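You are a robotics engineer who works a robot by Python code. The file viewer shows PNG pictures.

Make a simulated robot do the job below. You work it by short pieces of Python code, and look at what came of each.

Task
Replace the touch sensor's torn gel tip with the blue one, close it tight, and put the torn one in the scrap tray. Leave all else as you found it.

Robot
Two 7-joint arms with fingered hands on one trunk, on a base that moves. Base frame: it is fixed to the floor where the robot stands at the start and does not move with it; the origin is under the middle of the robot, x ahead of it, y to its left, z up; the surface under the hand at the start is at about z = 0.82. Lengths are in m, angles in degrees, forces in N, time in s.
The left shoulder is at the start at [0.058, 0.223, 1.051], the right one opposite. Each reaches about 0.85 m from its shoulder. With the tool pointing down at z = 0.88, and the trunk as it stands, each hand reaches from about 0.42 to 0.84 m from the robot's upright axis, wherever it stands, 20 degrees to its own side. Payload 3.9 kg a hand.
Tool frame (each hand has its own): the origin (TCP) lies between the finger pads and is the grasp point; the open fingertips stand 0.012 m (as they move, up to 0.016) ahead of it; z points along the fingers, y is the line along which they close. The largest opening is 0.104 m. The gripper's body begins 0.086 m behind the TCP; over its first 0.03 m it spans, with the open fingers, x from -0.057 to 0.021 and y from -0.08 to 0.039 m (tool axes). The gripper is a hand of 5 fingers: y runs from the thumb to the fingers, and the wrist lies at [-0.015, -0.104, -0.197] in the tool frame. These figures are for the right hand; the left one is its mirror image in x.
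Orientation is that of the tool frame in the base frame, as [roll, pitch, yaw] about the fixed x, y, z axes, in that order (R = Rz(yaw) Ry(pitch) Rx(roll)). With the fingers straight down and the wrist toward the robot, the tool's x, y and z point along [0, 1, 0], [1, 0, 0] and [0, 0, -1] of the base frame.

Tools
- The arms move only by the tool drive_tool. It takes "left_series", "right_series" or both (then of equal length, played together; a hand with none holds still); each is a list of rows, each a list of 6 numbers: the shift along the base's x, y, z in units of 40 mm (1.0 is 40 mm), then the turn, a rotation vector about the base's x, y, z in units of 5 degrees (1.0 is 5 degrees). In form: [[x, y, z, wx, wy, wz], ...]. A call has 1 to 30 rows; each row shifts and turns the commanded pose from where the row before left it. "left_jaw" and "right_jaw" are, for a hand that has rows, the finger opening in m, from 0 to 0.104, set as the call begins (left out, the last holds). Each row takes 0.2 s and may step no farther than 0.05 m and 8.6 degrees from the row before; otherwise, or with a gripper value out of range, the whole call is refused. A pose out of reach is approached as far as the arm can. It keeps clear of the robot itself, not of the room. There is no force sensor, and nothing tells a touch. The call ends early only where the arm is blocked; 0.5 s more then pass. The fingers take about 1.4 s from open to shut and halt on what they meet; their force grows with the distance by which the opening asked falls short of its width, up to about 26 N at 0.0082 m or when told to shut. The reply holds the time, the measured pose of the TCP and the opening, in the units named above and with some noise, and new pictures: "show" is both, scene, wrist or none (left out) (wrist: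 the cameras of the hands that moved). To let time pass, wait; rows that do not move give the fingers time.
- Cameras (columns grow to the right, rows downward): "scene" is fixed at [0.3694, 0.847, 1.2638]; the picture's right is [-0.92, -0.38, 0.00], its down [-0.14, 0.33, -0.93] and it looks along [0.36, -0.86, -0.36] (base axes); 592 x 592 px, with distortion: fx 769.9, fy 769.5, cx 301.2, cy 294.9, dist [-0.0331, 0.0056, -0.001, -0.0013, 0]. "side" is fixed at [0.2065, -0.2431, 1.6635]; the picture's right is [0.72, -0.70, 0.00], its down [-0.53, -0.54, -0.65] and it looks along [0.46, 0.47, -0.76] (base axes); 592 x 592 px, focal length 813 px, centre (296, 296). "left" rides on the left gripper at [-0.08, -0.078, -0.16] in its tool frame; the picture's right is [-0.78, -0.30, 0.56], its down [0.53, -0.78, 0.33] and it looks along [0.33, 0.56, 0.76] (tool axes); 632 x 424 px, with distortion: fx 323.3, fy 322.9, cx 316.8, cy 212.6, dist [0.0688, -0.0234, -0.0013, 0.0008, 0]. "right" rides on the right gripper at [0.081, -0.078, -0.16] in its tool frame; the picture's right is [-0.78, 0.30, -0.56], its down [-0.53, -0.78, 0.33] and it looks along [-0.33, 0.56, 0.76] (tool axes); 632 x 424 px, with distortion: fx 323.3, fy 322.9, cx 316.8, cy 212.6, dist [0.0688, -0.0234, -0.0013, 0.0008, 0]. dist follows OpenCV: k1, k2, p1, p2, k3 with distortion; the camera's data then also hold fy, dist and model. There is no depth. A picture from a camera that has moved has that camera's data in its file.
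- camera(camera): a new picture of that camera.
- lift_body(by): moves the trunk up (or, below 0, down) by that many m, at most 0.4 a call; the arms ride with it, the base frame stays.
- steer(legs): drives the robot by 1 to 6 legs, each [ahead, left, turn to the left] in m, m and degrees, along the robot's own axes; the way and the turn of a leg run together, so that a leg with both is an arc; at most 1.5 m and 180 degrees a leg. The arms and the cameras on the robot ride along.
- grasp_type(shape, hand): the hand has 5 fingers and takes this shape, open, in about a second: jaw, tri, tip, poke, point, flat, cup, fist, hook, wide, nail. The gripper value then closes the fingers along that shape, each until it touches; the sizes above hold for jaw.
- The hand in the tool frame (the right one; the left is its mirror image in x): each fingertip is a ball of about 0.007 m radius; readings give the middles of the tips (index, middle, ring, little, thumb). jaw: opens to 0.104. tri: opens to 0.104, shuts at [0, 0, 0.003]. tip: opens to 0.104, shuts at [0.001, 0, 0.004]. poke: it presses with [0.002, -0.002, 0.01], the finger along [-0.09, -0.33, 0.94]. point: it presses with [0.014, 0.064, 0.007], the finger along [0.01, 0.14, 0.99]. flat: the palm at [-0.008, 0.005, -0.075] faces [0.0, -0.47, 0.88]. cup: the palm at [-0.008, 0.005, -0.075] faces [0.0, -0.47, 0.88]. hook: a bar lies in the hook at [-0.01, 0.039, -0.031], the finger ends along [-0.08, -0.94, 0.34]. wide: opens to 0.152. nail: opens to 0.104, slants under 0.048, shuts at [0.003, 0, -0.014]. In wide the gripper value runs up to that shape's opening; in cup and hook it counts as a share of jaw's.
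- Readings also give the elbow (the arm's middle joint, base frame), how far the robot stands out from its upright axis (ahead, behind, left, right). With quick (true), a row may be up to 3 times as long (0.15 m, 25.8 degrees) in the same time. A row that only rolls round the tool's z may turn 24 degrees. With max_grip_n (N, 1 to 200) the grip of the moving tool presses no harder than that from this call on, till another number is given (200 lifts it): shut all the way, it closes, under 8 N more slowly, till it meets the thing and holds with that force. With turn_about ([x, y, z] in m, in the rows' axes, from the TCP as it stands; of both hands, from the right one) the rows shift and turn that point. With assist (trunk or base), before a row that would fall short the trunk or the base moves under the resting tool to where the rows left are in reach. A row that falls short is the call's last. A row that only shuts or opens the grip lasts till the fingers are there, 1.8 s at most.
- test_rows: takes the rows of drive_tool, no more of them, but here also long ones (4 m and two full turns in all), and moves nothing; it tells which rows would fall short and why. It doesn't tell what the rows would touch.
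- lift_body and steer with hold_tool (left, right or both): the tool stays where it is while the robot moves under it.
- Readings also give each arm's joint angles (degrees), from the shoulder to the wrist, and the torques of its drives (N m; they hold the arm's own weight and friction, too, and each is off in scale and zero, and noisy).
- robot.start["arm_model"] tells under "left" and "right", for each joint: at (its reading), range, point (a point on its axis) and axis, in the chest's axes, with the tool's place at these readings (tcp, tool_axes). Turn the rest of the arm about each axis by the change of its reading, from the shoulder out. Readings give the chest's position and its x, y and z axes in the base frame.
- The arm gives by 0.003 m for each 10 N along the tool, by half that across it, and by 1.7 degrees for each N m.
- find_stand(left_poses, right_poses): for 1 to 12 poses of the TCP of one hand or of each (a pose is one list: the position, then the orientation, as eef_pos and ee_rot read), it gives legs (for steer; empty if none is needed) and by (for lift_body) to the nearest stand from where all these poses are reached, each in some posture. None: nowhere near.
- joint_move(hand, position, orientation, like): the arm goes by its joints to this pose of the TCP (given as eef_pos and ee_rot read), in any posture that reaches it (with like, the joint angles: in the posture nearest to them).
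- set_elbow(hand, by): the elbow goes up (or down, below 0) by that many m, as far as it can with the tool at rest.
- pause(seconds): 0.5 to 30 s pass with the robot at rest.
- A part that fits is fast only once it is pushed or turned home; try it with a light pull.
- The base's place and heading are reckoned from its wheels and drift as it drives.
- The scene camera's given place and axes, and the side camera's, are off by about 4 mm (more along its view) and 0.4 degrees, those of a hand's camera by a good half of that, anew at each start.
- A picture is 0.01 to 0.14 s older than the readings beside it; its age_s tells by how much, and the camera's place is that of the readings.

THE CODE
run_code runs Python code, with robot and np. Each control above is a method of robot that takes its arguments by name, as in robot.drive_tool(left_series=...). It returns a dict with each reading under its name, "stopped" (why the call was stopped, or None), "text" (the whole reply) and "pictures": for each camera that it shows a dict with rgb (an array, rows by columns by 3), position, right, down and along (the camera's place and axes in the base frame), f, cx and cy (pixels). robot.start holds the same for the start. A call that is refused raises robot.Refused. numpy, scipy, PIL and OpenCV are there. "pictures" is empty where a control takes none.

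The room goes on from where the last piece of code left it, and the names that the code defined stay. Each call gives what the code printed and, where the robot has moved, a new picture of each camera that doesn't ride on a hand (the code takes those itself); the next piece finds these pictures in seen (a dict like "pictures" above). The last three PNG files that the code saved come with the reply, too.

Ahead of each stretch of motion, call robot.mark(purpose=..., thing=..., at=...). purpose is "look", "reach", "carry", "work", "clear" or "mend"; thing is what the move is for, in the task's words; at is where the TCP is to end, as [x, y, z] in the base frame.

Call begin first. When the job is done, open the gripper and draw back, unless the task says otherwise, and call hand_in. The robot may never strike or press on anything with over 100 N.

Request:
begin()

```text
The code runs in /workdir/runs/start0.
time: 0.0
left_eef_pos: [0.5439, 0.3153, 1.1291]
left_ee_rot: [-179.9, 0.1, 89.9]
left_opening: 0.1038
left_shape: jaw
left_fingertips: [[-0.0065, 0.0584, 0.003], [0.0105, 0.0587, 0.0042], [0.0278, 0.0603, 0.0], [0.0433, 0.0571, -0.0184], [0.0002, -0.0594, 0.0024]]
left_joint angles: [102.1, 43.0, -35.8, 88.1, 61.7, -115.3, 26.5]
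left_joint torques: [14.71, 0.14, 1.98, 1.18, 0.0, 0.9, 0.04]
left_elbow: [0.3027, 0.4362, 1.0779]
right_eef_pos: [0.5308, -0.1694, 1.1032]
right_ee_rot: [-179.8, 0.0, 89.9]
right_opening: 0.1036
right_shape: jaw
right_fingertips: [[0.0057, 0.0576, 0.0029], [-0.0109, 0.0594, 0.0042], [-0.0282, 0.0587, 0.0004], [-0.0433, 0.057, -0.0191], [0.0003, -0.0585, 0.0029]]
right_joint angles: [110.2, 35.8, -56.1, 97.4, -110.0, 109.1, -128.1]
right_joint torques: [13.49, -1.56, 5.69, -1.34, -0.52, -0.53, 0.05]
right_elbow: [0.3264, -0.4013, 1.1102]
trunk travel left (down, up): [-0.175, 0.216]
robot x, y, heading: [-0.0008, 0.0026, 0.3]
stands out: [0.619, 0.423, 0.518, 0.48]
chest position: [0.0207, 0.0007, 1.0559]
chest axes: [[0.9856, -0.0001, -0.1689], [0.0, 1.0, -0.0005], [0.1689, 0.0005, 0.9856]]
at 0 s; pictures: scene, side
```

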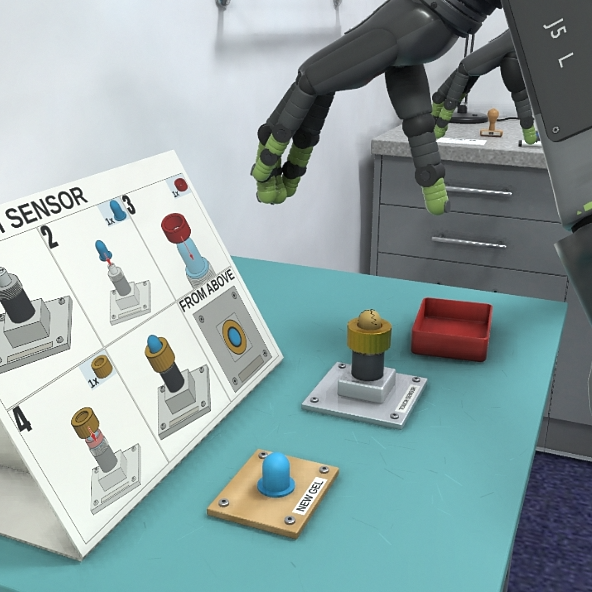

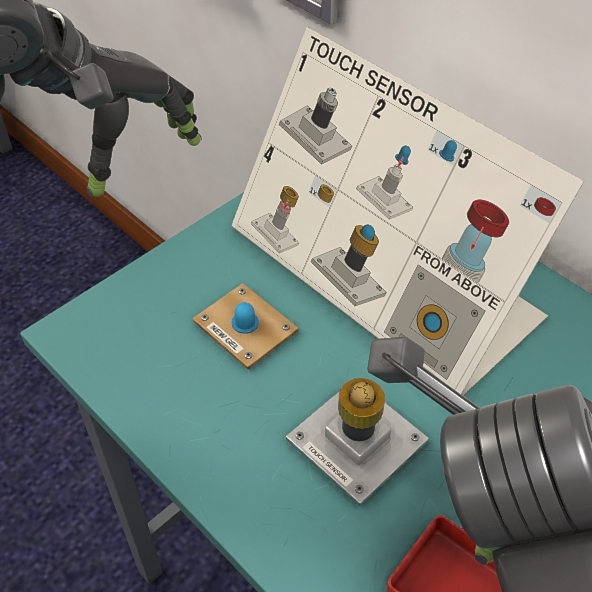

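```python
from PIL import Image
import cv2, json
print(robot.start.keys())
P={}
for c in ['scene','side','left','right']:
    r=robot.camera(camera=c)
    P[c]=r['pictures'][c]
    print(c,{k:v for k,v in P[c].items() if k!='rgb'})
def crop(p,box,s,name):
    im=Image.fromarray(p['rgb']).crop(box); im=im.resize((int(im.width*s),int(im.height*s)),Image.LANCZOS); im.save(name)
crop(P['side'],(220,20,592,400),3,'a.png')
crop(P['scene'],(0,140,300,570),2.6,'b.png')
Image.fromarray(np.vstack([P['left']['rgb'],P['right']['rgb']])).resize((948,1272),Image.LANCZOS).save('c.png')
print(robot.start['arm_model'])
```

```text
dict_keys(['stopped', 'text', 'time', 'left_eef_pos', 'left_ee_rot', 'left_opening', 'left_shape', 'left_fingertips', 'left_joint angles', 'left_joint torques', 'left_elbow', 'right_eef_pos', 'right_ee_rot', 'right_opening', 'right_shape', 'right_fingertips', 'right_joint angles', 'right_joint torques', 'right_elbow', 'trunk travel left (down, up)', 'robot x, y, heading', 'stands out', 'chest position', 'chest axes', 'pictures', 'arm_model'])
scene {'position': array([0.3694, 0.847 , 1.2638]), 'right': array([-0.924 , -0.3823,  0.    ]), 'down': array([-0.1363,  0.3294, -0.9343]), 'along': array([ 0.3572, -0.8633, -0.3565]), 'f': 769.9, 'cx': 301.2, 'cy': 294.9, 'fy': 769.5, 'dist': array([-0.0331,  0.0056, -0.001 , -0.0013,  0.    ]), 'model': 'radial', 'age_s': 0.027}
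side {'position': array([ 0.2065, -0.2431,  1.6635]), 'right': array([ 0.7175, -0.6965,  0.    ]), 'down': array([-0.5266, -0.5425, -0.6545]), 'along': array([ 0.4559,  0.4696, -0.756 ]), 'f': 813.3, 'cx': 296.0, 'cy': 296.0, 'age_s': 0.031}
left {'position': array([0.4654, 0.2348, 1.2894]), 'right': array([-0.2966, -0.7773, -0.5548]), 'down': array([-0.7772,  0.5341, -0.3328]), 'along': array([ 0.555 ,  0.3325, -0.7625]), 'f': 323.3, 'cx': 316.8, 'cy': 212.6, 'fy': 322.9, 'dist': array([ 0.0688, -0.0234, -0.0013,  0.0008,  0.    ]), 'model': 'radial', 'age_s': 0.017}
right {'position': array([ 0.4541, -0.0903,  1.2627]), 'right': array([ 0.2976, -0.7757,  0.5564]), 'down': array([-0.7762, -0.536 , -0.3319]), 'along': array([ 0.5558, -0.3331, -0.7616]), 'f': 323.3, 'cx': 316.8, 'cy': 212.6, 'fy': 322.9, 'dist': array([ 0.0688, -0.0234, -0.0013,  0.0008,  0.    ]), 'model': 'radial', 'age_s': 0.03}
{'left': {'at': [102.13, 43.04, -35.78, 88.06, 61.66, -115.33, 26.54], 'range': [[-66.0, 170.0], [-23.0, 147.0], [-147.0, 147.0], [2.0, 144.0], [-164.0, 164.0], [-115.0, 115.0], [-172.0, 172.0]], 'point': [[0.0374, 0.153, 0.0004], [0.0374, 0.2225, 0.0004], [0.1076, 0.2896, 0.0157], [0.2757, 0.4375, 0.069], [0.3132, 0.4123, 0.1568], [0.3629, 0.3292, 0.3382], [0.403, 0.3292, 0.3006]], 'axis': [[0.0001, -1.0, -0.0005], [-0.2124, -0.0005, 0.9772], [-0.7141, -0.6825, -0.1556], [0.6653, -0.5926, -0.454], [-0.2417, 0.4044, -0.8821], [-0.3058, -0.8944, -0.3263], [-0.7289, -0.0005, 0.6846]], 'slides': [False, False, False, False, False, False, False], 'tcp': [0.4994, 0.3143, 0.1616], 'tool_axes': [[-0.0001, 1.0, 0.0006], [0.9854, 0.0, 0.1702], [0.1702, 0.0006, -0.9854]]}, 'right': {'at': [110.17, 35.76, -56.08, 97.43, -109.95, 109.11, -128.11], 'range': [[-66.0, 170.0], [-23.0, 147.0],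 [-147.0, 147.0], [2.0, 144.0], [-164.0, 164.0], [-115.0, 115.0], [-172.0, 172.0]], 'point': [[0.0374, -0.1541, 0.0002], [0.0374, -0.2236, 0.0002], [0.1122, -0.281, 0.0279], [0.292, -0.4016, 0.1062], [0.3233, -0.3395, 0.1764], [0.3563, -0.1867, 0.31], [0.3964, -0.1867, 0.2724]], 'axis': [[0.0001, -1.0, -0.0005], [0.347, 0.0005, -0.9379], [0.7611, -0.5845, 0.2813], [-0.5937, -0.4532, 0.6649], [0.1605, 0.743, 0.6497], [-0.5386, 0.6175, -0.5732], [0.729, 0.0004, -0.6845]], 'slides': [False, False, False, False, False, False, False], 'tcp': [0.4928, -0.1716, 0.1335], 'tool_axes': [[0.0, 1.0, 0.0006], [0.9854, -0.0001, 0.1702], [0.1702, 0.0006, -0.9854]]}}
at 0 s; pictures: a.png, b.png, c.png
```

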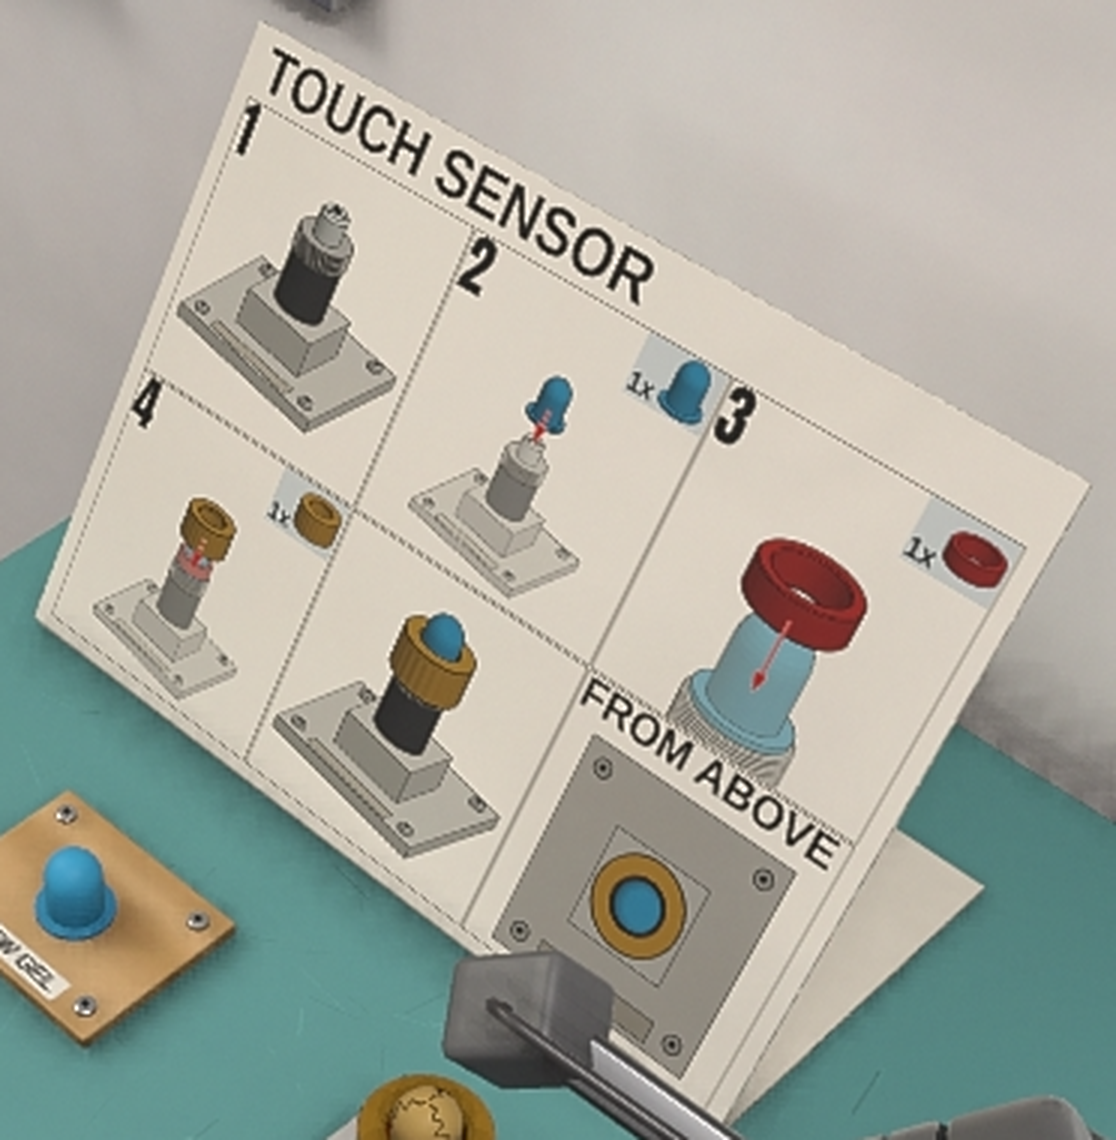

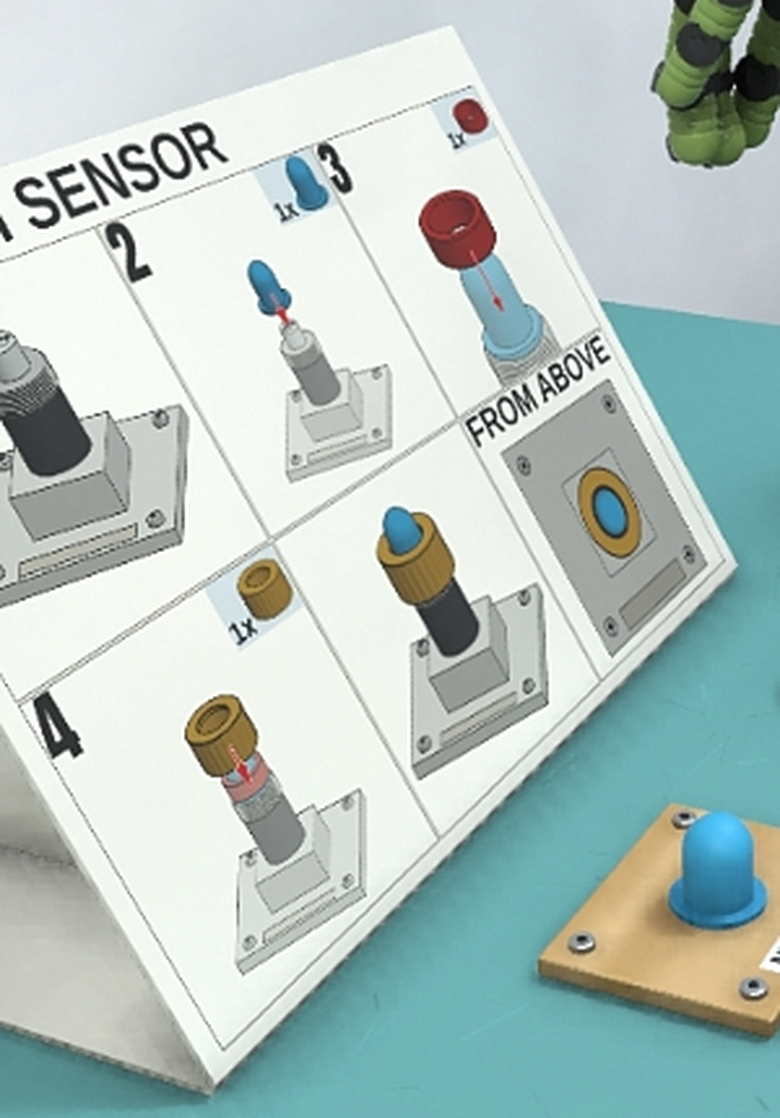

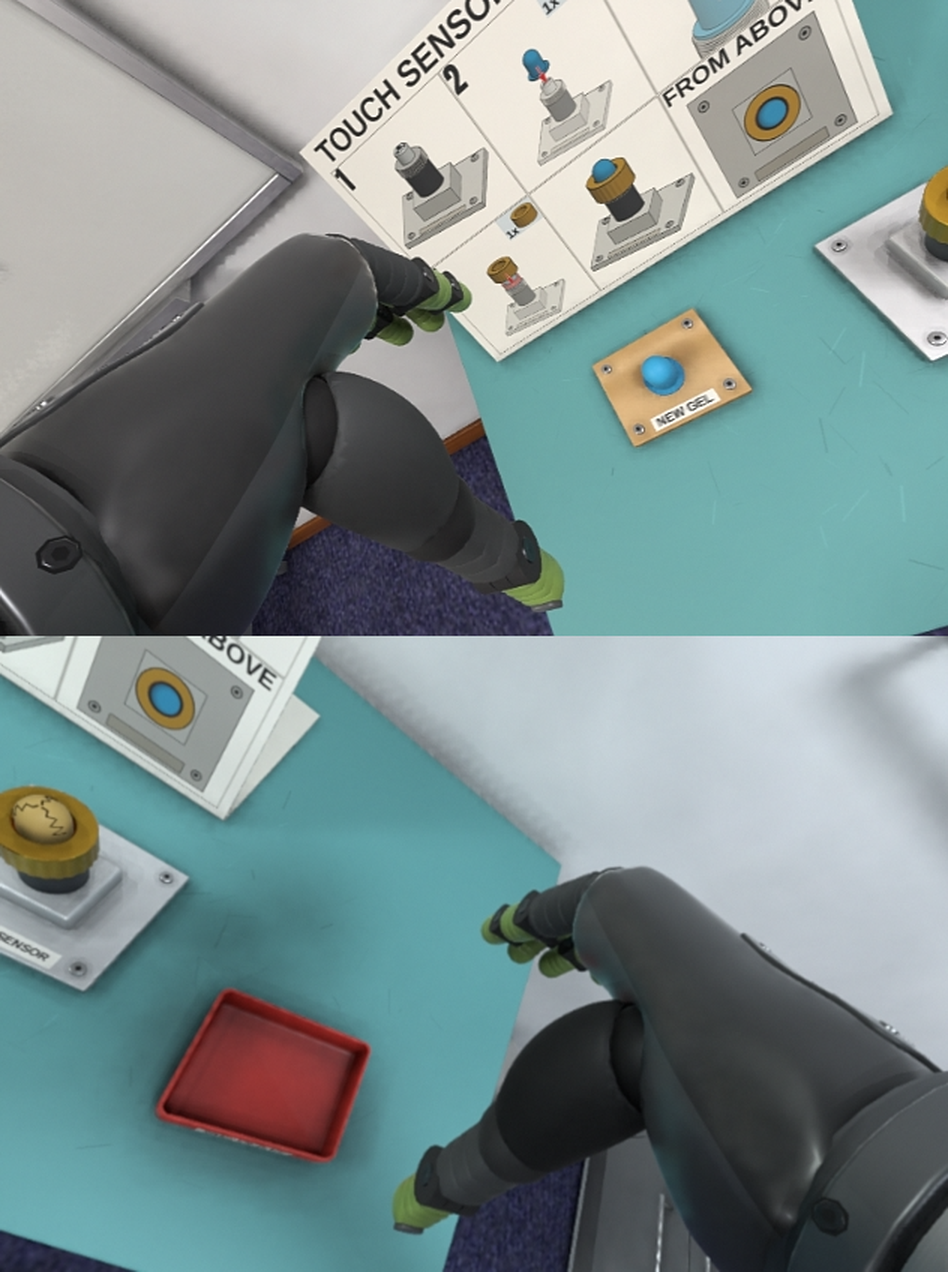

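```python
def gridcrop(p,box,s,name=None,step=10):
    from PIL import ImageDraw
    im=Image.fromarray(p['rgb']).crop(box); im=im.resize((int(im.width*s),int(im.height*s)),Image.BICUBIC)
    d=ImageDraw.Draw(im)
    for x in range((box[0]//step+1)*step,box[2],step):
        X=(x-box[0]+0.5)*s; d.line([(X,0),(X,8)],fill=(255,255,0)); 
        if x%(2*step)==0: d.text((X+2,8),str(x),fill=(255,255,0))
    for y in range((box[1]//step+1)*step,box[3],step):
        Y=(y-box[1]+0.5)*s; d.line([(0,Y),(8,Y)],fill=(255,255,0)); 
        if y%(2*step)==0: d.text((10,Y-5),str(y),fill=(255,255,0))
    if name: im.save(name)
    return im
def avg(c,n=6):
    ps=[robot.camera(camera=c)['pictures'][c] for i in range(n)]
    p=dict(ps[-1]); p['rgb']=np.clip(np.mean([q['rgb'].astype(float) for q in ps],0)+.5,0,255).astype(np.uint8)
    for k in ['position','right','down','along']: p[k]=np.mean([q[k] for q in ps],0)
    return p
for c in P: P[c]=avg(c)
P0=dict(P)
gridcrop(P['scene'],(290,285,450,445),7,'a.png')
gridcrop(P['side'],(275,355,435,515),7,'b.png')
gridcrop(P['scene'],(195,420,355,550),7,'c.png')
```

```text
at 0 s; pictures: a.png, b.png, c.png
```

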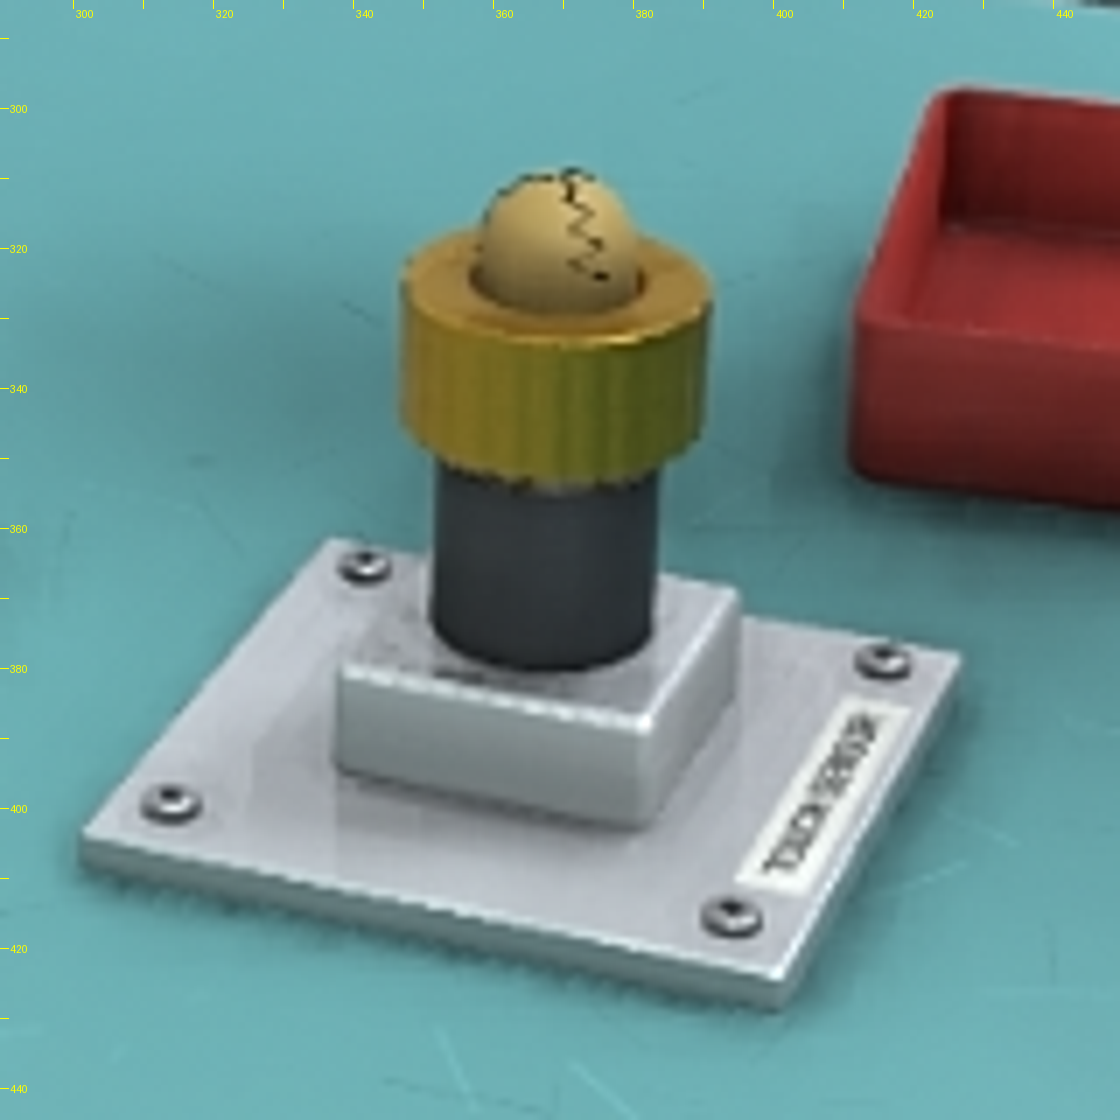

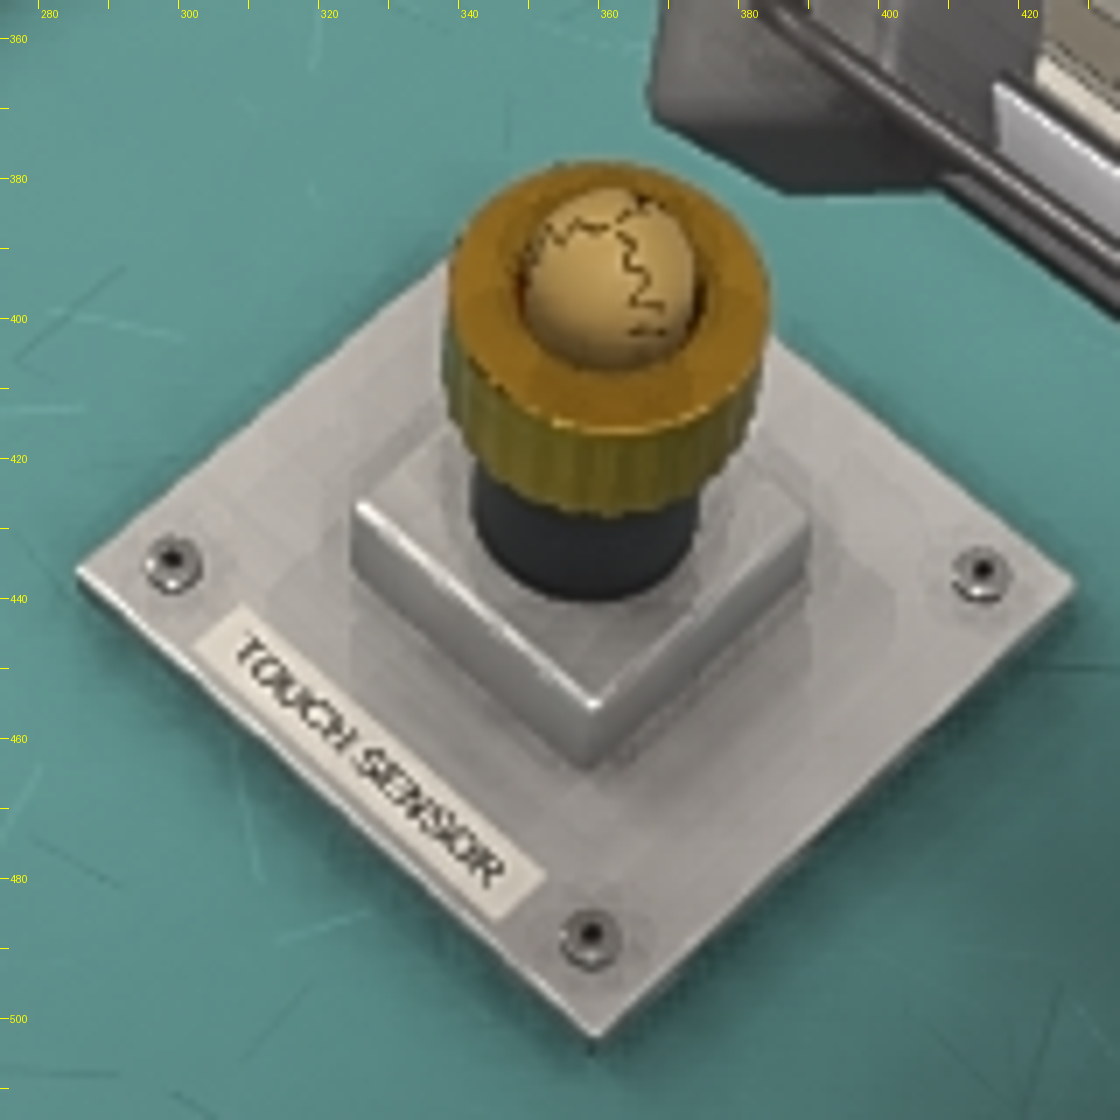

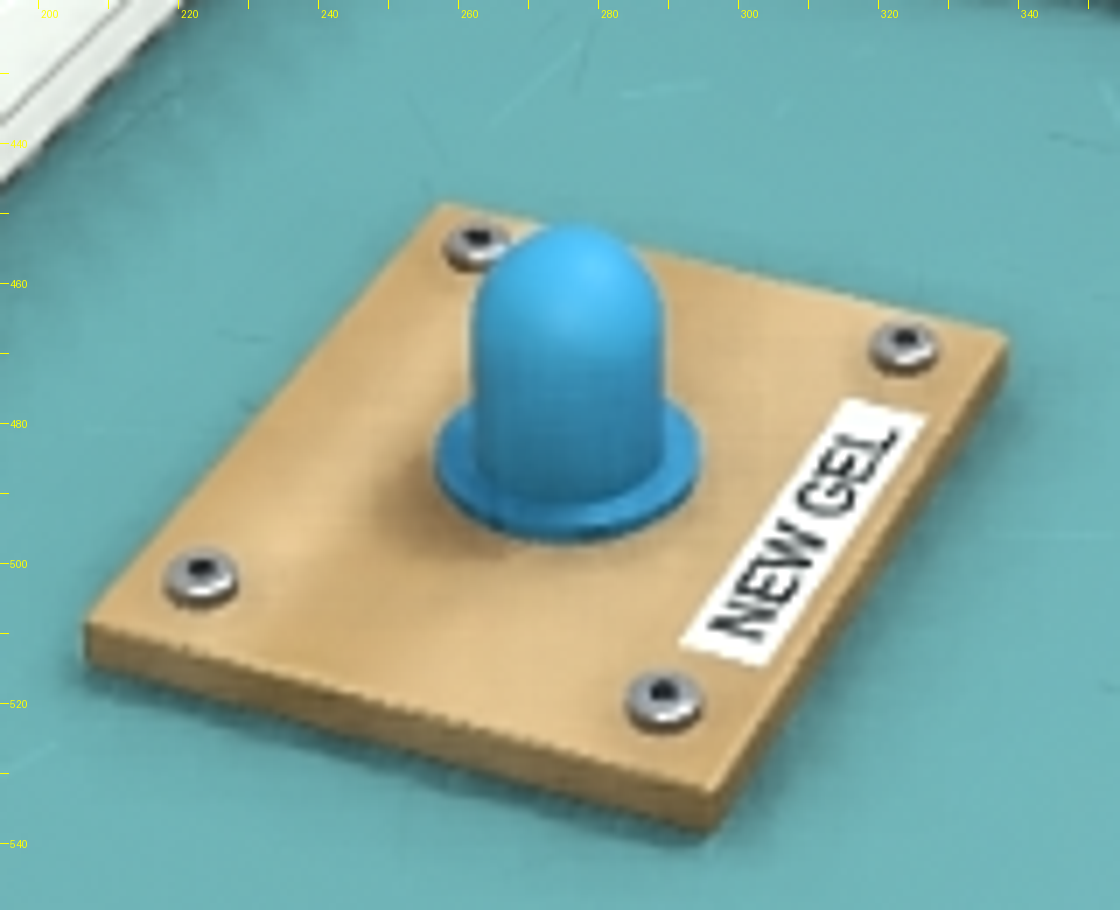

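```python
gridcrop(P['side'],(180,265,310,380),8,'a.png')
gridcrop(P['left'],(380,100,632,310),4.5,'b.png')
gridcrop(P['right'],(0,80,260,360),4,'c.png')
```

```text
at 0 s; pictures: a.png, b.png, c.png
```

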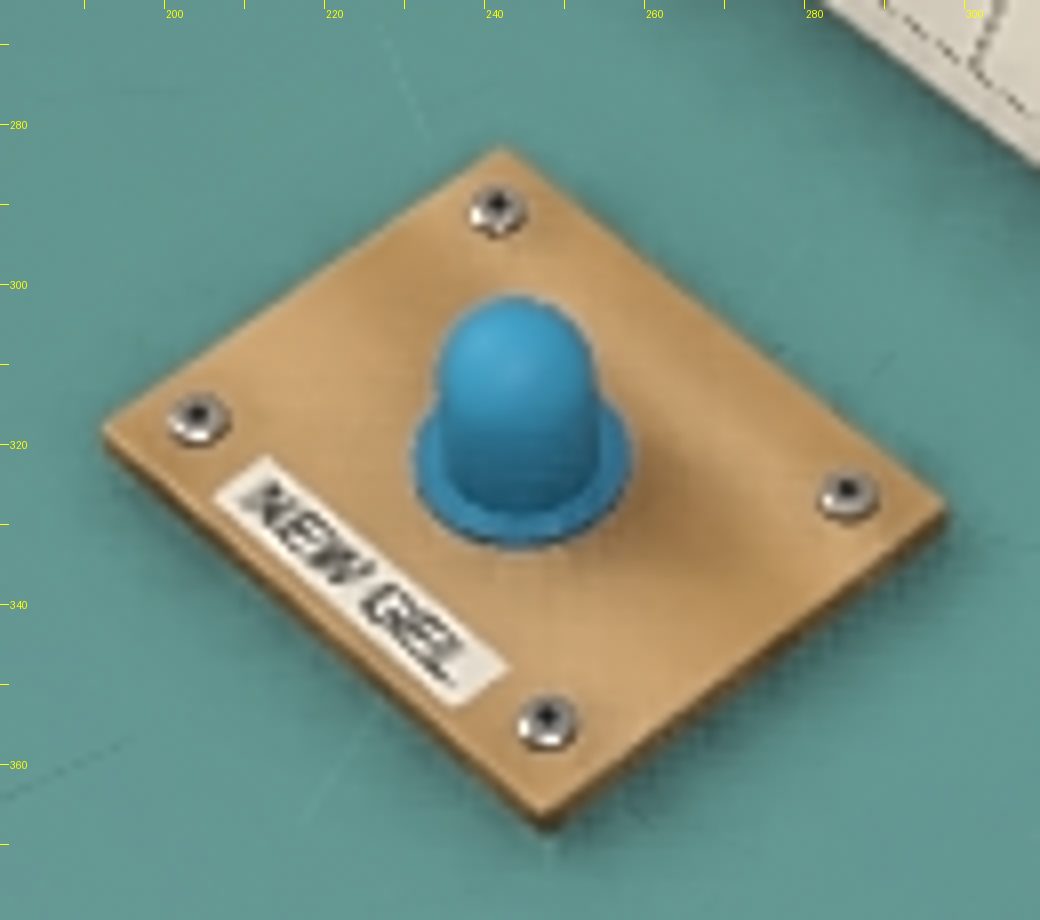

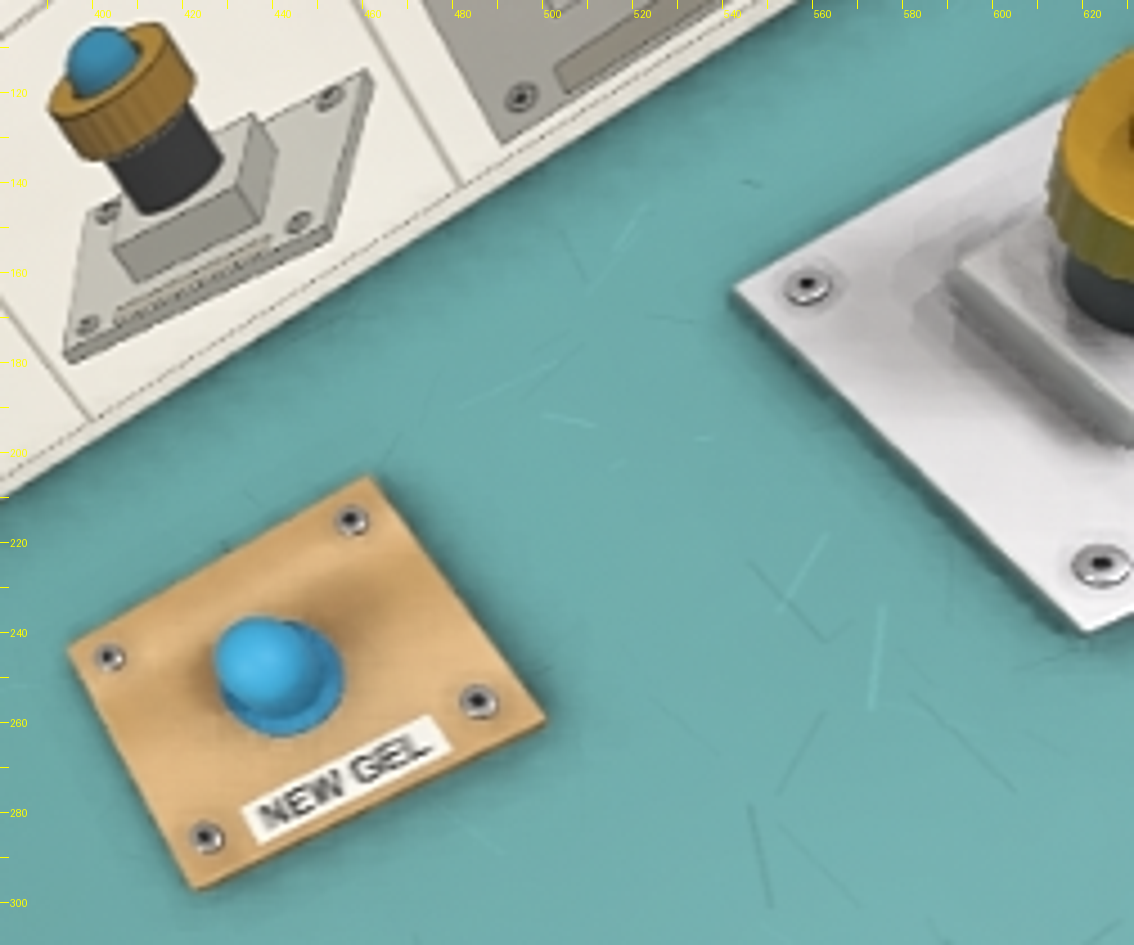

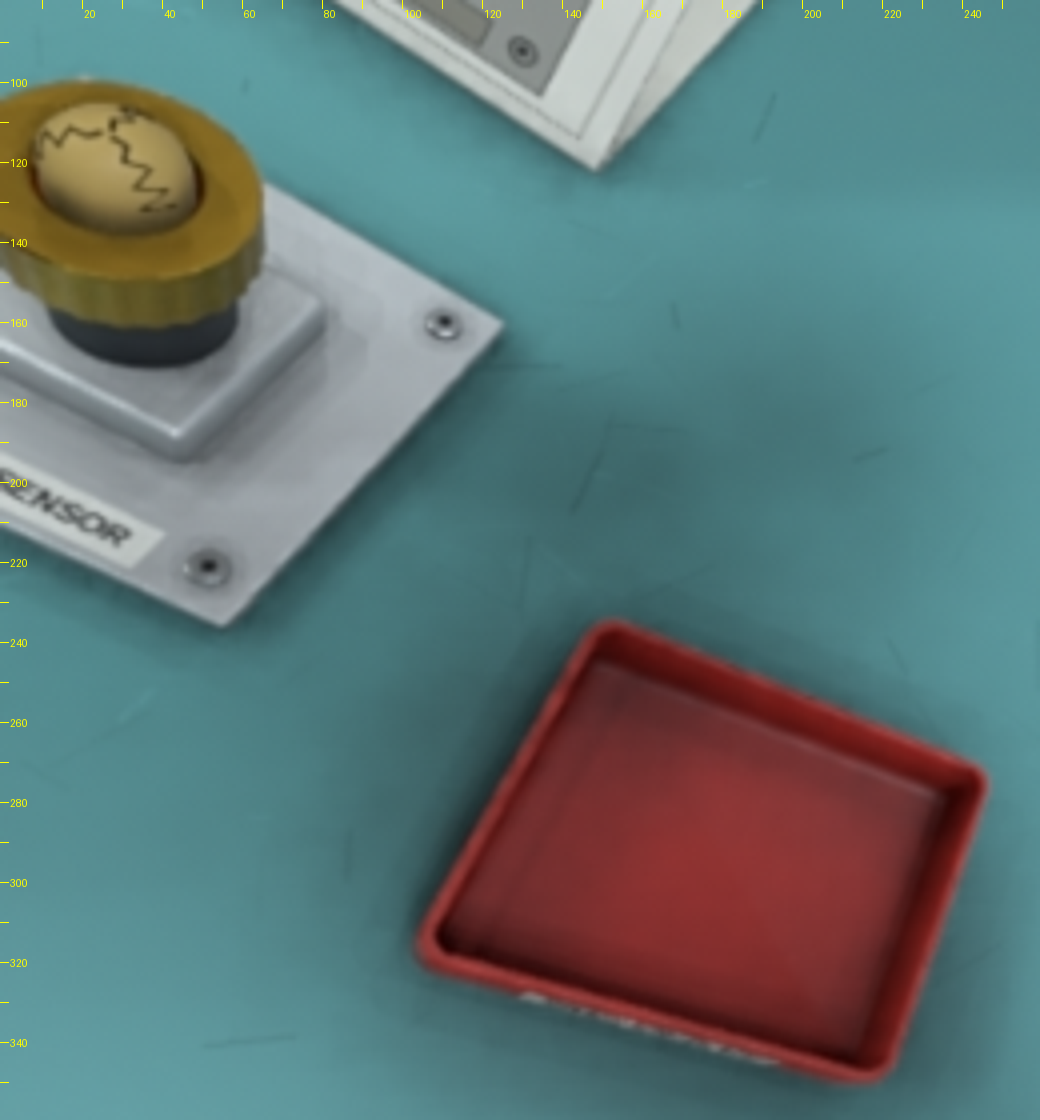

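```python
from scipy.optimize import least_squares
from scipy.spatial.transform import Rotation as Rot
np.set_printoptions(precision=4,suppress=True,linewidth=160)
def camR(p):
    R=np.array([p['right'],p['down'],p['along']],float)
    u,s,vt=np.linalg.svd(R); return u@vt
def proj(p,X,d=None):
    X=np.atleast_2d(X); R=camR(p); c=np.array(p['position'],float)
    Y=(X-c)@R.T
    if d is not None: Y=Rot.from_rotvec(d[3:]).apply(Y-d[:3])
    x=Y[:,0]/Y[:,2]; y=Y[:,1]/Y[:,2]
    k=p.get('dist',np.zeros(5)); r2=x*x+y*y
    rad=1+k[0]*r2+k[1]*r2*r2+k[4]*r2**3
    xd=x*rad+2*k[2]*x*y+k[3]*(r2+2*x*x); yd=y*rad+k[2]*(r2+2*y*y)+2*k[3]*x*y
    return np.c_[p['f']*xd+p['cx'],p.get('fy',p['f'])*yd+p['cy']]
def ray(p,uv,d=None):
    K=np.array([[p['f'],0,p['cx']],[0,p.get('fy',p['f']),p['cy']],[0,0,1]])
    n=cv2.undistortPoints(np.array(uv,float).reshape(1,1,2),K,np.array(p.get('dist',np.zeros(5)),float)).ravel()
    v=np.array([n[0],n[1],1.]); R=camR(p); c=np.array(p['position'],float)
    if d is not None:
        v=Rot.from_rotvec(d[3:]).inv().apply(v); c=c+R.T@d[:3]
    v=R.T@v; return c,v/np.linalg.norm(v)
def onz(p,uv,z,d=None):
    c,v=ray(p,uv,d); return c+v*(z-c[2])/v[2]
def px(box,s,X,Y): return (box[0]+X/s-0.5,box[1]+Y/s-0.5)
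obs=[]
def add(c,box,s,dd):
    for k,v in dd.items(): obs.append((c,k,px(box,s,*v)))
add('scene',(290,285),7,{'Spm':(366,562),'Smm':(884,657),'Spp':(171,799),'Smp':(732,912)})
add('side',(275,355),7,{'Smp':(173,559),'Smm':(591,933),'Spm':(983,569)})
add('left',(380,100),4.5,{'Spp':(807,284),'Smp':(1102,563),'Gpp':(107,657),'Gpm':(351,520),'Gmp':(205,837),'Gmm':(478,701)})
add('right',(0,80),4,{'Spm':(445,321),'Smm':(208,566)})
add('scene',(195,420),7,{'Gpm':(478,238),'Gmm':(905,338),'Gpp':(201,569),'Gmp':(664,691)})
add('side',(180,265),8,{'Gpp':(497,204),'Gmp':(198,413),'Gpm':(848,489),'Gmm':(548,716)})
names=sorted({o[1] for o in obs}); cams=['scene','side','left','right']
def tri(lst):
    A=np.zeros((3,3));b=np.zeros(3)
    for c,v in lst:
        M=np.eye(3)-np.outer(v,v);A+=M;b+=M@c
    return np.linalg.solve(A,b)
X0={n:tri([ray(P[c],uv) for c,k,uv in obs if k==n]) for n in names}
for n in names: print(n,X0[n],[(c,np.round(proj(P[c],X0[n])[0]-uv,1)) for c,k,uv in obs if k==n])
def res(x):
    D={c:x[6*i:6*i+6] for i,c in enumerate(cams)}; X={n:x[24+3*i:27+3*i] for i,n in enumerate(names)}
    r=[(proj(P[c],X[k],D[c])[0]-uv)/0.3 for c,k,uv in obs]
    for c in cams:
        f=1 if c in('scene','side') else .6
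        r.append(D[c][:3]/(np.array([.0025,.0025,.004])*f)); r.append(D[c][3:]/(np.radians(.25)*f))
    for g in 'SG':
        zs=np.array([X[n][2] for n in names if n[0]==g]); r.append((zs-zs.mean())/.0002)
    return np.concatenate(r)
s=least_squares(res,np.r_[np.zeros(24),np.concatenate([X0[n] for n in names])])
D={c:s.x[6*i:6*i+6] for i,c in enumerate(cams)}; XX={n:s.x[24+3*i:27+3*i] for i,n in enumerate(names)}
print(s.cost); 
for c in cams: print(c,D[c][:3]*1000,np.degrees(D[c][3:]))
for n in names: print(n,XX[n])
for g in 'SG': print(g,np.mean([XX[n] for n in names if n[0]==g],0))
```

```text
Gmm [0.5934 0.2402 0.8359] [('left', array([-4.3, -0.2])), ('scene', array([ 2.8, -1. ])), ('side', array([1.4, 1.9]))]
Gmp [0.5936 0.3259 0.8355] [('left', array([-3.9, -0.1])), ('scene', array([ 2.8, -1. ])), ('side', array([1.6, 2.2]))]
Gpm [0.6592 0.2403 0.8359] [('left', array([-4.2, -0.2])), ('scene', array([ 3.1, -0.6])), ('side', array([1.4, 1.9]))]
Gpp [0.6595 0.3261 0.8354] [('left', array([-3.7, -0.1])), ('scene', array([ 3. , -0.5])), ('side', array([1.6, 2.1]))]
Smm [0.5608 0.0127 0.8319] [('scene', array([1.2, 0.1])), ('side', array([5. , 3.8])), ('right', array([-7.1, -4. ]))]
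Smp [0.5585 0.112  0.8357] [('scene', array([ 2.6, -1.2])), ('side', array([1.2, 1.4])), ('left', array([-5.8, -0. ]))]
Spm [0.657  0.0128 0.8323] [('scene', array([1.3, 0.3])), ('side', array([4.6, 3.4])), ('right', array([-5.2, -4.2]))]
Spp [0.6564 0.1071 0.8304] [('scene', array([2.4, 1. ])), ('left', array([-2.1, -1.7]))]
7.095444267380263
scene [0.5874 0.9785 1.836 ] [ 0.1118 -0.1484  0.1808]
side [ 2.0987  2.3543 -4.2578] [ 0.2917 -0.2178  0.0813]
left [-0.1999 -0.876   0.9697] [-0.0668  0.0527  0.071 ]
right [-1.2305 -0.5331 -3.0835] [-0.0052  0.1246 -0.0606]
Gmm [0.5947 0.236  0.8294]
Gmp [0.5947 0.3224 0.8294]
Gpm [0.6611 0.236  0.8294]
Gpp [0.6611 0.3224 0.8294]
Smm [0.5596 0.0101 0.8286]
Smp [0.5596 0.1065 0.8287]
Spm [0.6562 0.0101 0.8287]
Spp [0.6561 0.1064 0.8287]
S [0.6079 0.0583 0.8287]
G [0.6279 0.2792 0.8294]
at 0 s; pictures: none, as the robot has not moved
```

```python
from PIL import ImageDraw
def circ(c,r,n=180):
    t=np.linspace(0,2*np.pi,n); return np.c_[c[0]+r*np.cos(t),c[1]+r*np.sin(t),np.full(n,c[2])]
def overlay(p,d,box,s,curves,name=None,col=(255,0,255)):
    im=gridcrop(p,box,s); dr=ImageDraw.Draw(im)
    for C in curves:
        uv=(proj(p,C,d)-np.array(box[:2])+.5)*s
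        if len(uv)==1: dr.ellipse([uv[0,0]-2,uv[0,1]-2,uv[0,0]+2,uv[0,1]+2],fill=col)
        else:
            for q in uv[::2]: dr.point(tuple(q),fill=col); dr.point((q[0]+1,q[1]),fill=col)
    if name: im.save(name)
    return im
def fitcirc(pts,x0,fix=None):
    def r(x):
        out=[]
        xx=x if fix is None else np.r_[fix,x]
        for p,d,uv in pts:
            q=proj(p,circ(xx[:3],xx[3],1440),d); out.append(np.min(np.linalg.norm(q-uv,axis=1)))
        return out
    def r2(x):
        out=[]
        xx=x if fix is None else np.r_[fix,x]
        for p,d,uv in pts:
            q=onz(p,uv,xx[2],d); out.append((np.hypot(*(q[:2]-xx[:2]))-xx[3])*1000)
        return out
    s=least_squares(r2,x0,x_scale=.001); return s.x,np.round(s.fun,2)
def L(c,box,s,lst,PP=None): return [((PP or P)[c],D[c],px(box,s,*v)) for v in lst]
pts=L('scene',(290,285),7,[(401,285),(712,290),(560,346),(450,327),(660,332),(440,243),(670,245)])+L('side',(275,355),7,[(450,295),(770,300),(605,160),(610,432),(500,195),(720,200),(500,395),(720,398)])+L('right',(0,80),4,[(263,195),(90,81),(150,278),(220,130),(230,260),(40,255)])
print('nut top',fitcirc(pts,[.608,.058,.9,.025]))
pts=L('scene',(290,285),7,[(402,425),(706,432),(560,486),(450,465),(660,470)])+L('side',(275,355),7,[(605,515),(480,460),(720,470)])+L('right',(0,80),4,[(150,326),(60,305),(235,300)])
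print('nut bottom',fitcirc(pts,[.88,.025],[.608,.058]))
pts=L('scene',(290,285),7,[(432,630),(655,632),(545,670)])+L('side',(275,355),7,[(585,601),(475,520),(695,520)])
print('body bottom',fitcirc(pts,[.85,.018],[.608,.058]))
pts=L('scene',(195,420),7,[(433,455),(701,460),(565,531),(470,402),(667,405)])+L('side',(180,265),8,[(412,460),(633,455),(522,540)])+L('left',(380,100),4.5,[(343,678),(285,735),(300,622)])
print('gel flange top',fitcirc(pts,[.628,.279,.83,.017]))
def onaxis(p,d,uv,xy):
    c,v=ray(p,uv,d); t=np.dot(np.array(xy)-c[:2],v[:2])/np.dot(v[:2],v[:2]); return c+t*v
# spheres
def fitsph(pts,x0):
    def r(x):
        o=[]
        for p,d,uv in pts:
            c,v=ray(p,uv,d); o.append((np.linalg.norm(np.cross(x[:3]-c,v))-x[3])*1000)
        return o
    s=least_squares(r,x0,x_scale=.001); return s.x,np.round(s.fun,2)
print('blue dome',fitsph(L('scene',(195,420),7,[(570,223),(471,320),(665,320),(500,253),(640,253)])+L('side',(180,265),8,[(515,295),(435,375),(596,372)])+L('left',(380,100),4.5,[(214,660),(260,616)]),[.628,.279,.86,.012]))
print('old dome',fitsph(L('scene',(290,285),7,[(560,172),(478,250),(638,250),(500,197),(618,197)])+L('side',(275,355),7,[(610,185),(525,270),(695,270)]),[.608,.058,.91,.012]))
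for nm,c,box,s_,v in [('tray1','right',(0,80),4,(605,622)),('tray2','right',(0,80),4,(985,770)),('tray3','right',(0,80),4,(885,1075)),('tray4','right',(0,80),4,(418,955))]:
    print(nm,onz(P[c],px(box,s_,*v),.855,D[c]))
for uv in [(424,297),(493,303),(487,339),(412,330)]: print(onz(P['scene'],uv,.855,D['scene']))
for uv in [(412,352),(486,361)]: print(onz(P['scene'],uv,.82,D['scene']))
print('board', tri([ray(P['scene'],(283,358),D['scene']),ray(P['right'],px((0,80),4,597,170),D['right'])]), tri([ray(P['scene'],(82,558),D['scene']),ray(P['side'],(232,226),D['side'])]), tri([ray(P['scene'],(174,150),D['scene']),ray(P['side'],(583,181),D['side'])]))
print('table', onz(P['side'],(21,333),.82,D['side']),onz(P['scene'],(567,302),.82,D['scene']),onz(P['scene'],(505,590),.82,D['scene']))
```

```text
nut top (array([0.6076, 0.0579, 0.9109, 0.0254]), array([ 0.48,  0.03,  0.14,  0.7 , -0.58, -0.34,  0.8 , -0.29, -0.13,  0.54, -0.27, -0.17,  0.66,  0.34, -0.52, -0.2 , -0.43,  0.03, -1.39,  1.03, -0.44]))
nut bottom (array([0.8858, 0.0251]), array([-0.31,  1.05,  0.2 , -0.28,  0.23,  0.04, -0.03, -0.38,  0.21, -0.6 , -0.13]))
body bottom (array([0.8489, 0.0189]), array([ 0.36,  0.49, -0.18,  0.01,  0.1 , -0.78]))
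gel flange top (array([0.6279, 0.2789, 0.8288, 0.0182]), array([-0.03,  0.45, -0.19, -0.06, -0.39,  0.07, -0.01, -0.2 ,  0.02,  0.03,  0.31]))
blue dome (array([0.6274, 0.2787, 0.8499, 0.0131]), array([-0.02,  0.06, -0.05, -0.08,  0.14, -0.14, -0.05, -0.12,  0.14,  0.12]))
old dome (array([0.6075, 0.0585, 0.9169, 0.0132]), array([-0.18, -0.16, -0.04, -0.23,  0.12,  0.36, -0.07,  0.19]))
tray1 [ 0.5873 -0.0784  0.855 ]
tray2 [ 0.6031 -0.2004  0.855 ]
tray3 [ 0.5087 -0.2134  0.855 ]
tray4 [ 0.4913 -0.0894  0.855 ]
[ 0.6028 -0.1985  0.855 ]
[ 0.5047 -0.2139  0.855 ]
[ 0.4909 -0.0827  0.855 ]
[ 0.5879 -0.0734  0.855 ]
[ 0.5877 -0.0801  0.82  ]
[ 0.4904 -0.0907  0.82  ]
board [0.7378 0.0099 0.823 ] [0.7385 0.4309 0.8217] [0.8869 0.0092 1.085 ]
table [0.4076 0.4743 0.82  ] [ 0.4085 -0.355   0.82  ] [0.4022 0.3299 0.82  ]
at 0 s; pictures: none, as the robot has not moved
```

```python
S=np.array([.6077,.0582]); G=np.array([.6277,.2789])
def Rof(e): return Rot.from_euler('xyz',e,degrees=True)
def Rdown(yaw): return Rof([180,0,yaw])
st=robot.start
for h in ['right','left']:
    p=np.array(st[h+'_eef_pos'])
    for sg in (1,-1):
        rows=[list((np.r_[S,.90]-p)/.04)+[0,0,0]]+[[0,0,0,0,0,sg*2]]*22
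        r=robot.test_rows(**{h+'_series':rows})
        print(h,sg,r['text'])
```

```text
right 1 right hand would fall short: row 7, 8, 9, 10, 11, 12, 13, 14, 15, 16, 17, 18, 19, 20, 21, 22, 23 (row 7: joint 7 at its end (1 is at the shoulder); short by 0.0 m and 8.0 degrees; no clear posture reaches the last pose from here; it does with the base 0.2 m ahead and 0.0 to the left; with assist the robot looks for a place from which the rows are in reach)
right fingertips at the last pose, as now bent (base frame): [[0.567, 0.015, 0.898], [0.555, 0.027, 0.897], [0.544, 0.04, 0.901], [0.536, 0.053, 0.92], [0.653, 0.094, 0.899]]
right -1 right hand would fall short: row 9, 10, 11, 12, 13, 14, 15, 16, 17, 18, 19, 20, 21, 22, 23 (row 9: joint 2 at its end (1 is at the shoulder); short by 0.002 m and 10.0 degrees; no clear posture reaches the last pose from here; it does with the base 0.1 m ahead and 0.0 to the left; it does with the tool turned by [3.0, -30.0, 0.0] degrees about the base axes; with assist the robot looks for a place from which the rows are in reach)
right fingertips at the last pose, as now bent (base frame): [[0.559, 0.089, 0.898], [0.569, 0.103, 0.897], [0.58, 0.116, 0.901], [0.591, 0.126, 0.92], [0.653, 0.019, 0.899]]
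left 1 left hand would fall short: row 13, 14, 15, 16, 17, 18, 19, 20, 21, 22, 23 (row 13: joint 2, 3, 6 at its end (1 is at the shoulder); short by 0.001 m and 9.0 degrees; the last pose is in reach with the trunk moved by -0.1 m; with assist the robot looks for a place from which the rows are in reach)
left fingertips at the last pose, as now bent (base frame): [[0.557, 0.025, 0.899], [0.567, 0.011, 0.898], [0.578, -0.002, 0.902], [0.59, -0.012, 0.921], [0.651, 0.096, 0.9]]
left -1 left hand would fall short: row 15, 16, 17, 18, 19, 20, 21, 22, 23 (row 15: the arm is stretched; short by 0.002 m and 11.0 degrees; no clear posture reaches the last pose from here; it does with the base 0.1 m ahead and 0.0 to the left; it does with the tool turned by [-19.0, -23.0, 0.0] degrees about the base axes; with assist the robot looks for a place from which the rows are in reach)
left fingertips at the last pose, as now bent (base frame): [[0.565, 0.1, 0.899], [0.553, 0.087, 0.898], [0.542, 0.075, 0.902], [0.534, 0.061, 0.921], [0.651, 0.02, 0.9]]
at 0 s; pictures: scene, side
```

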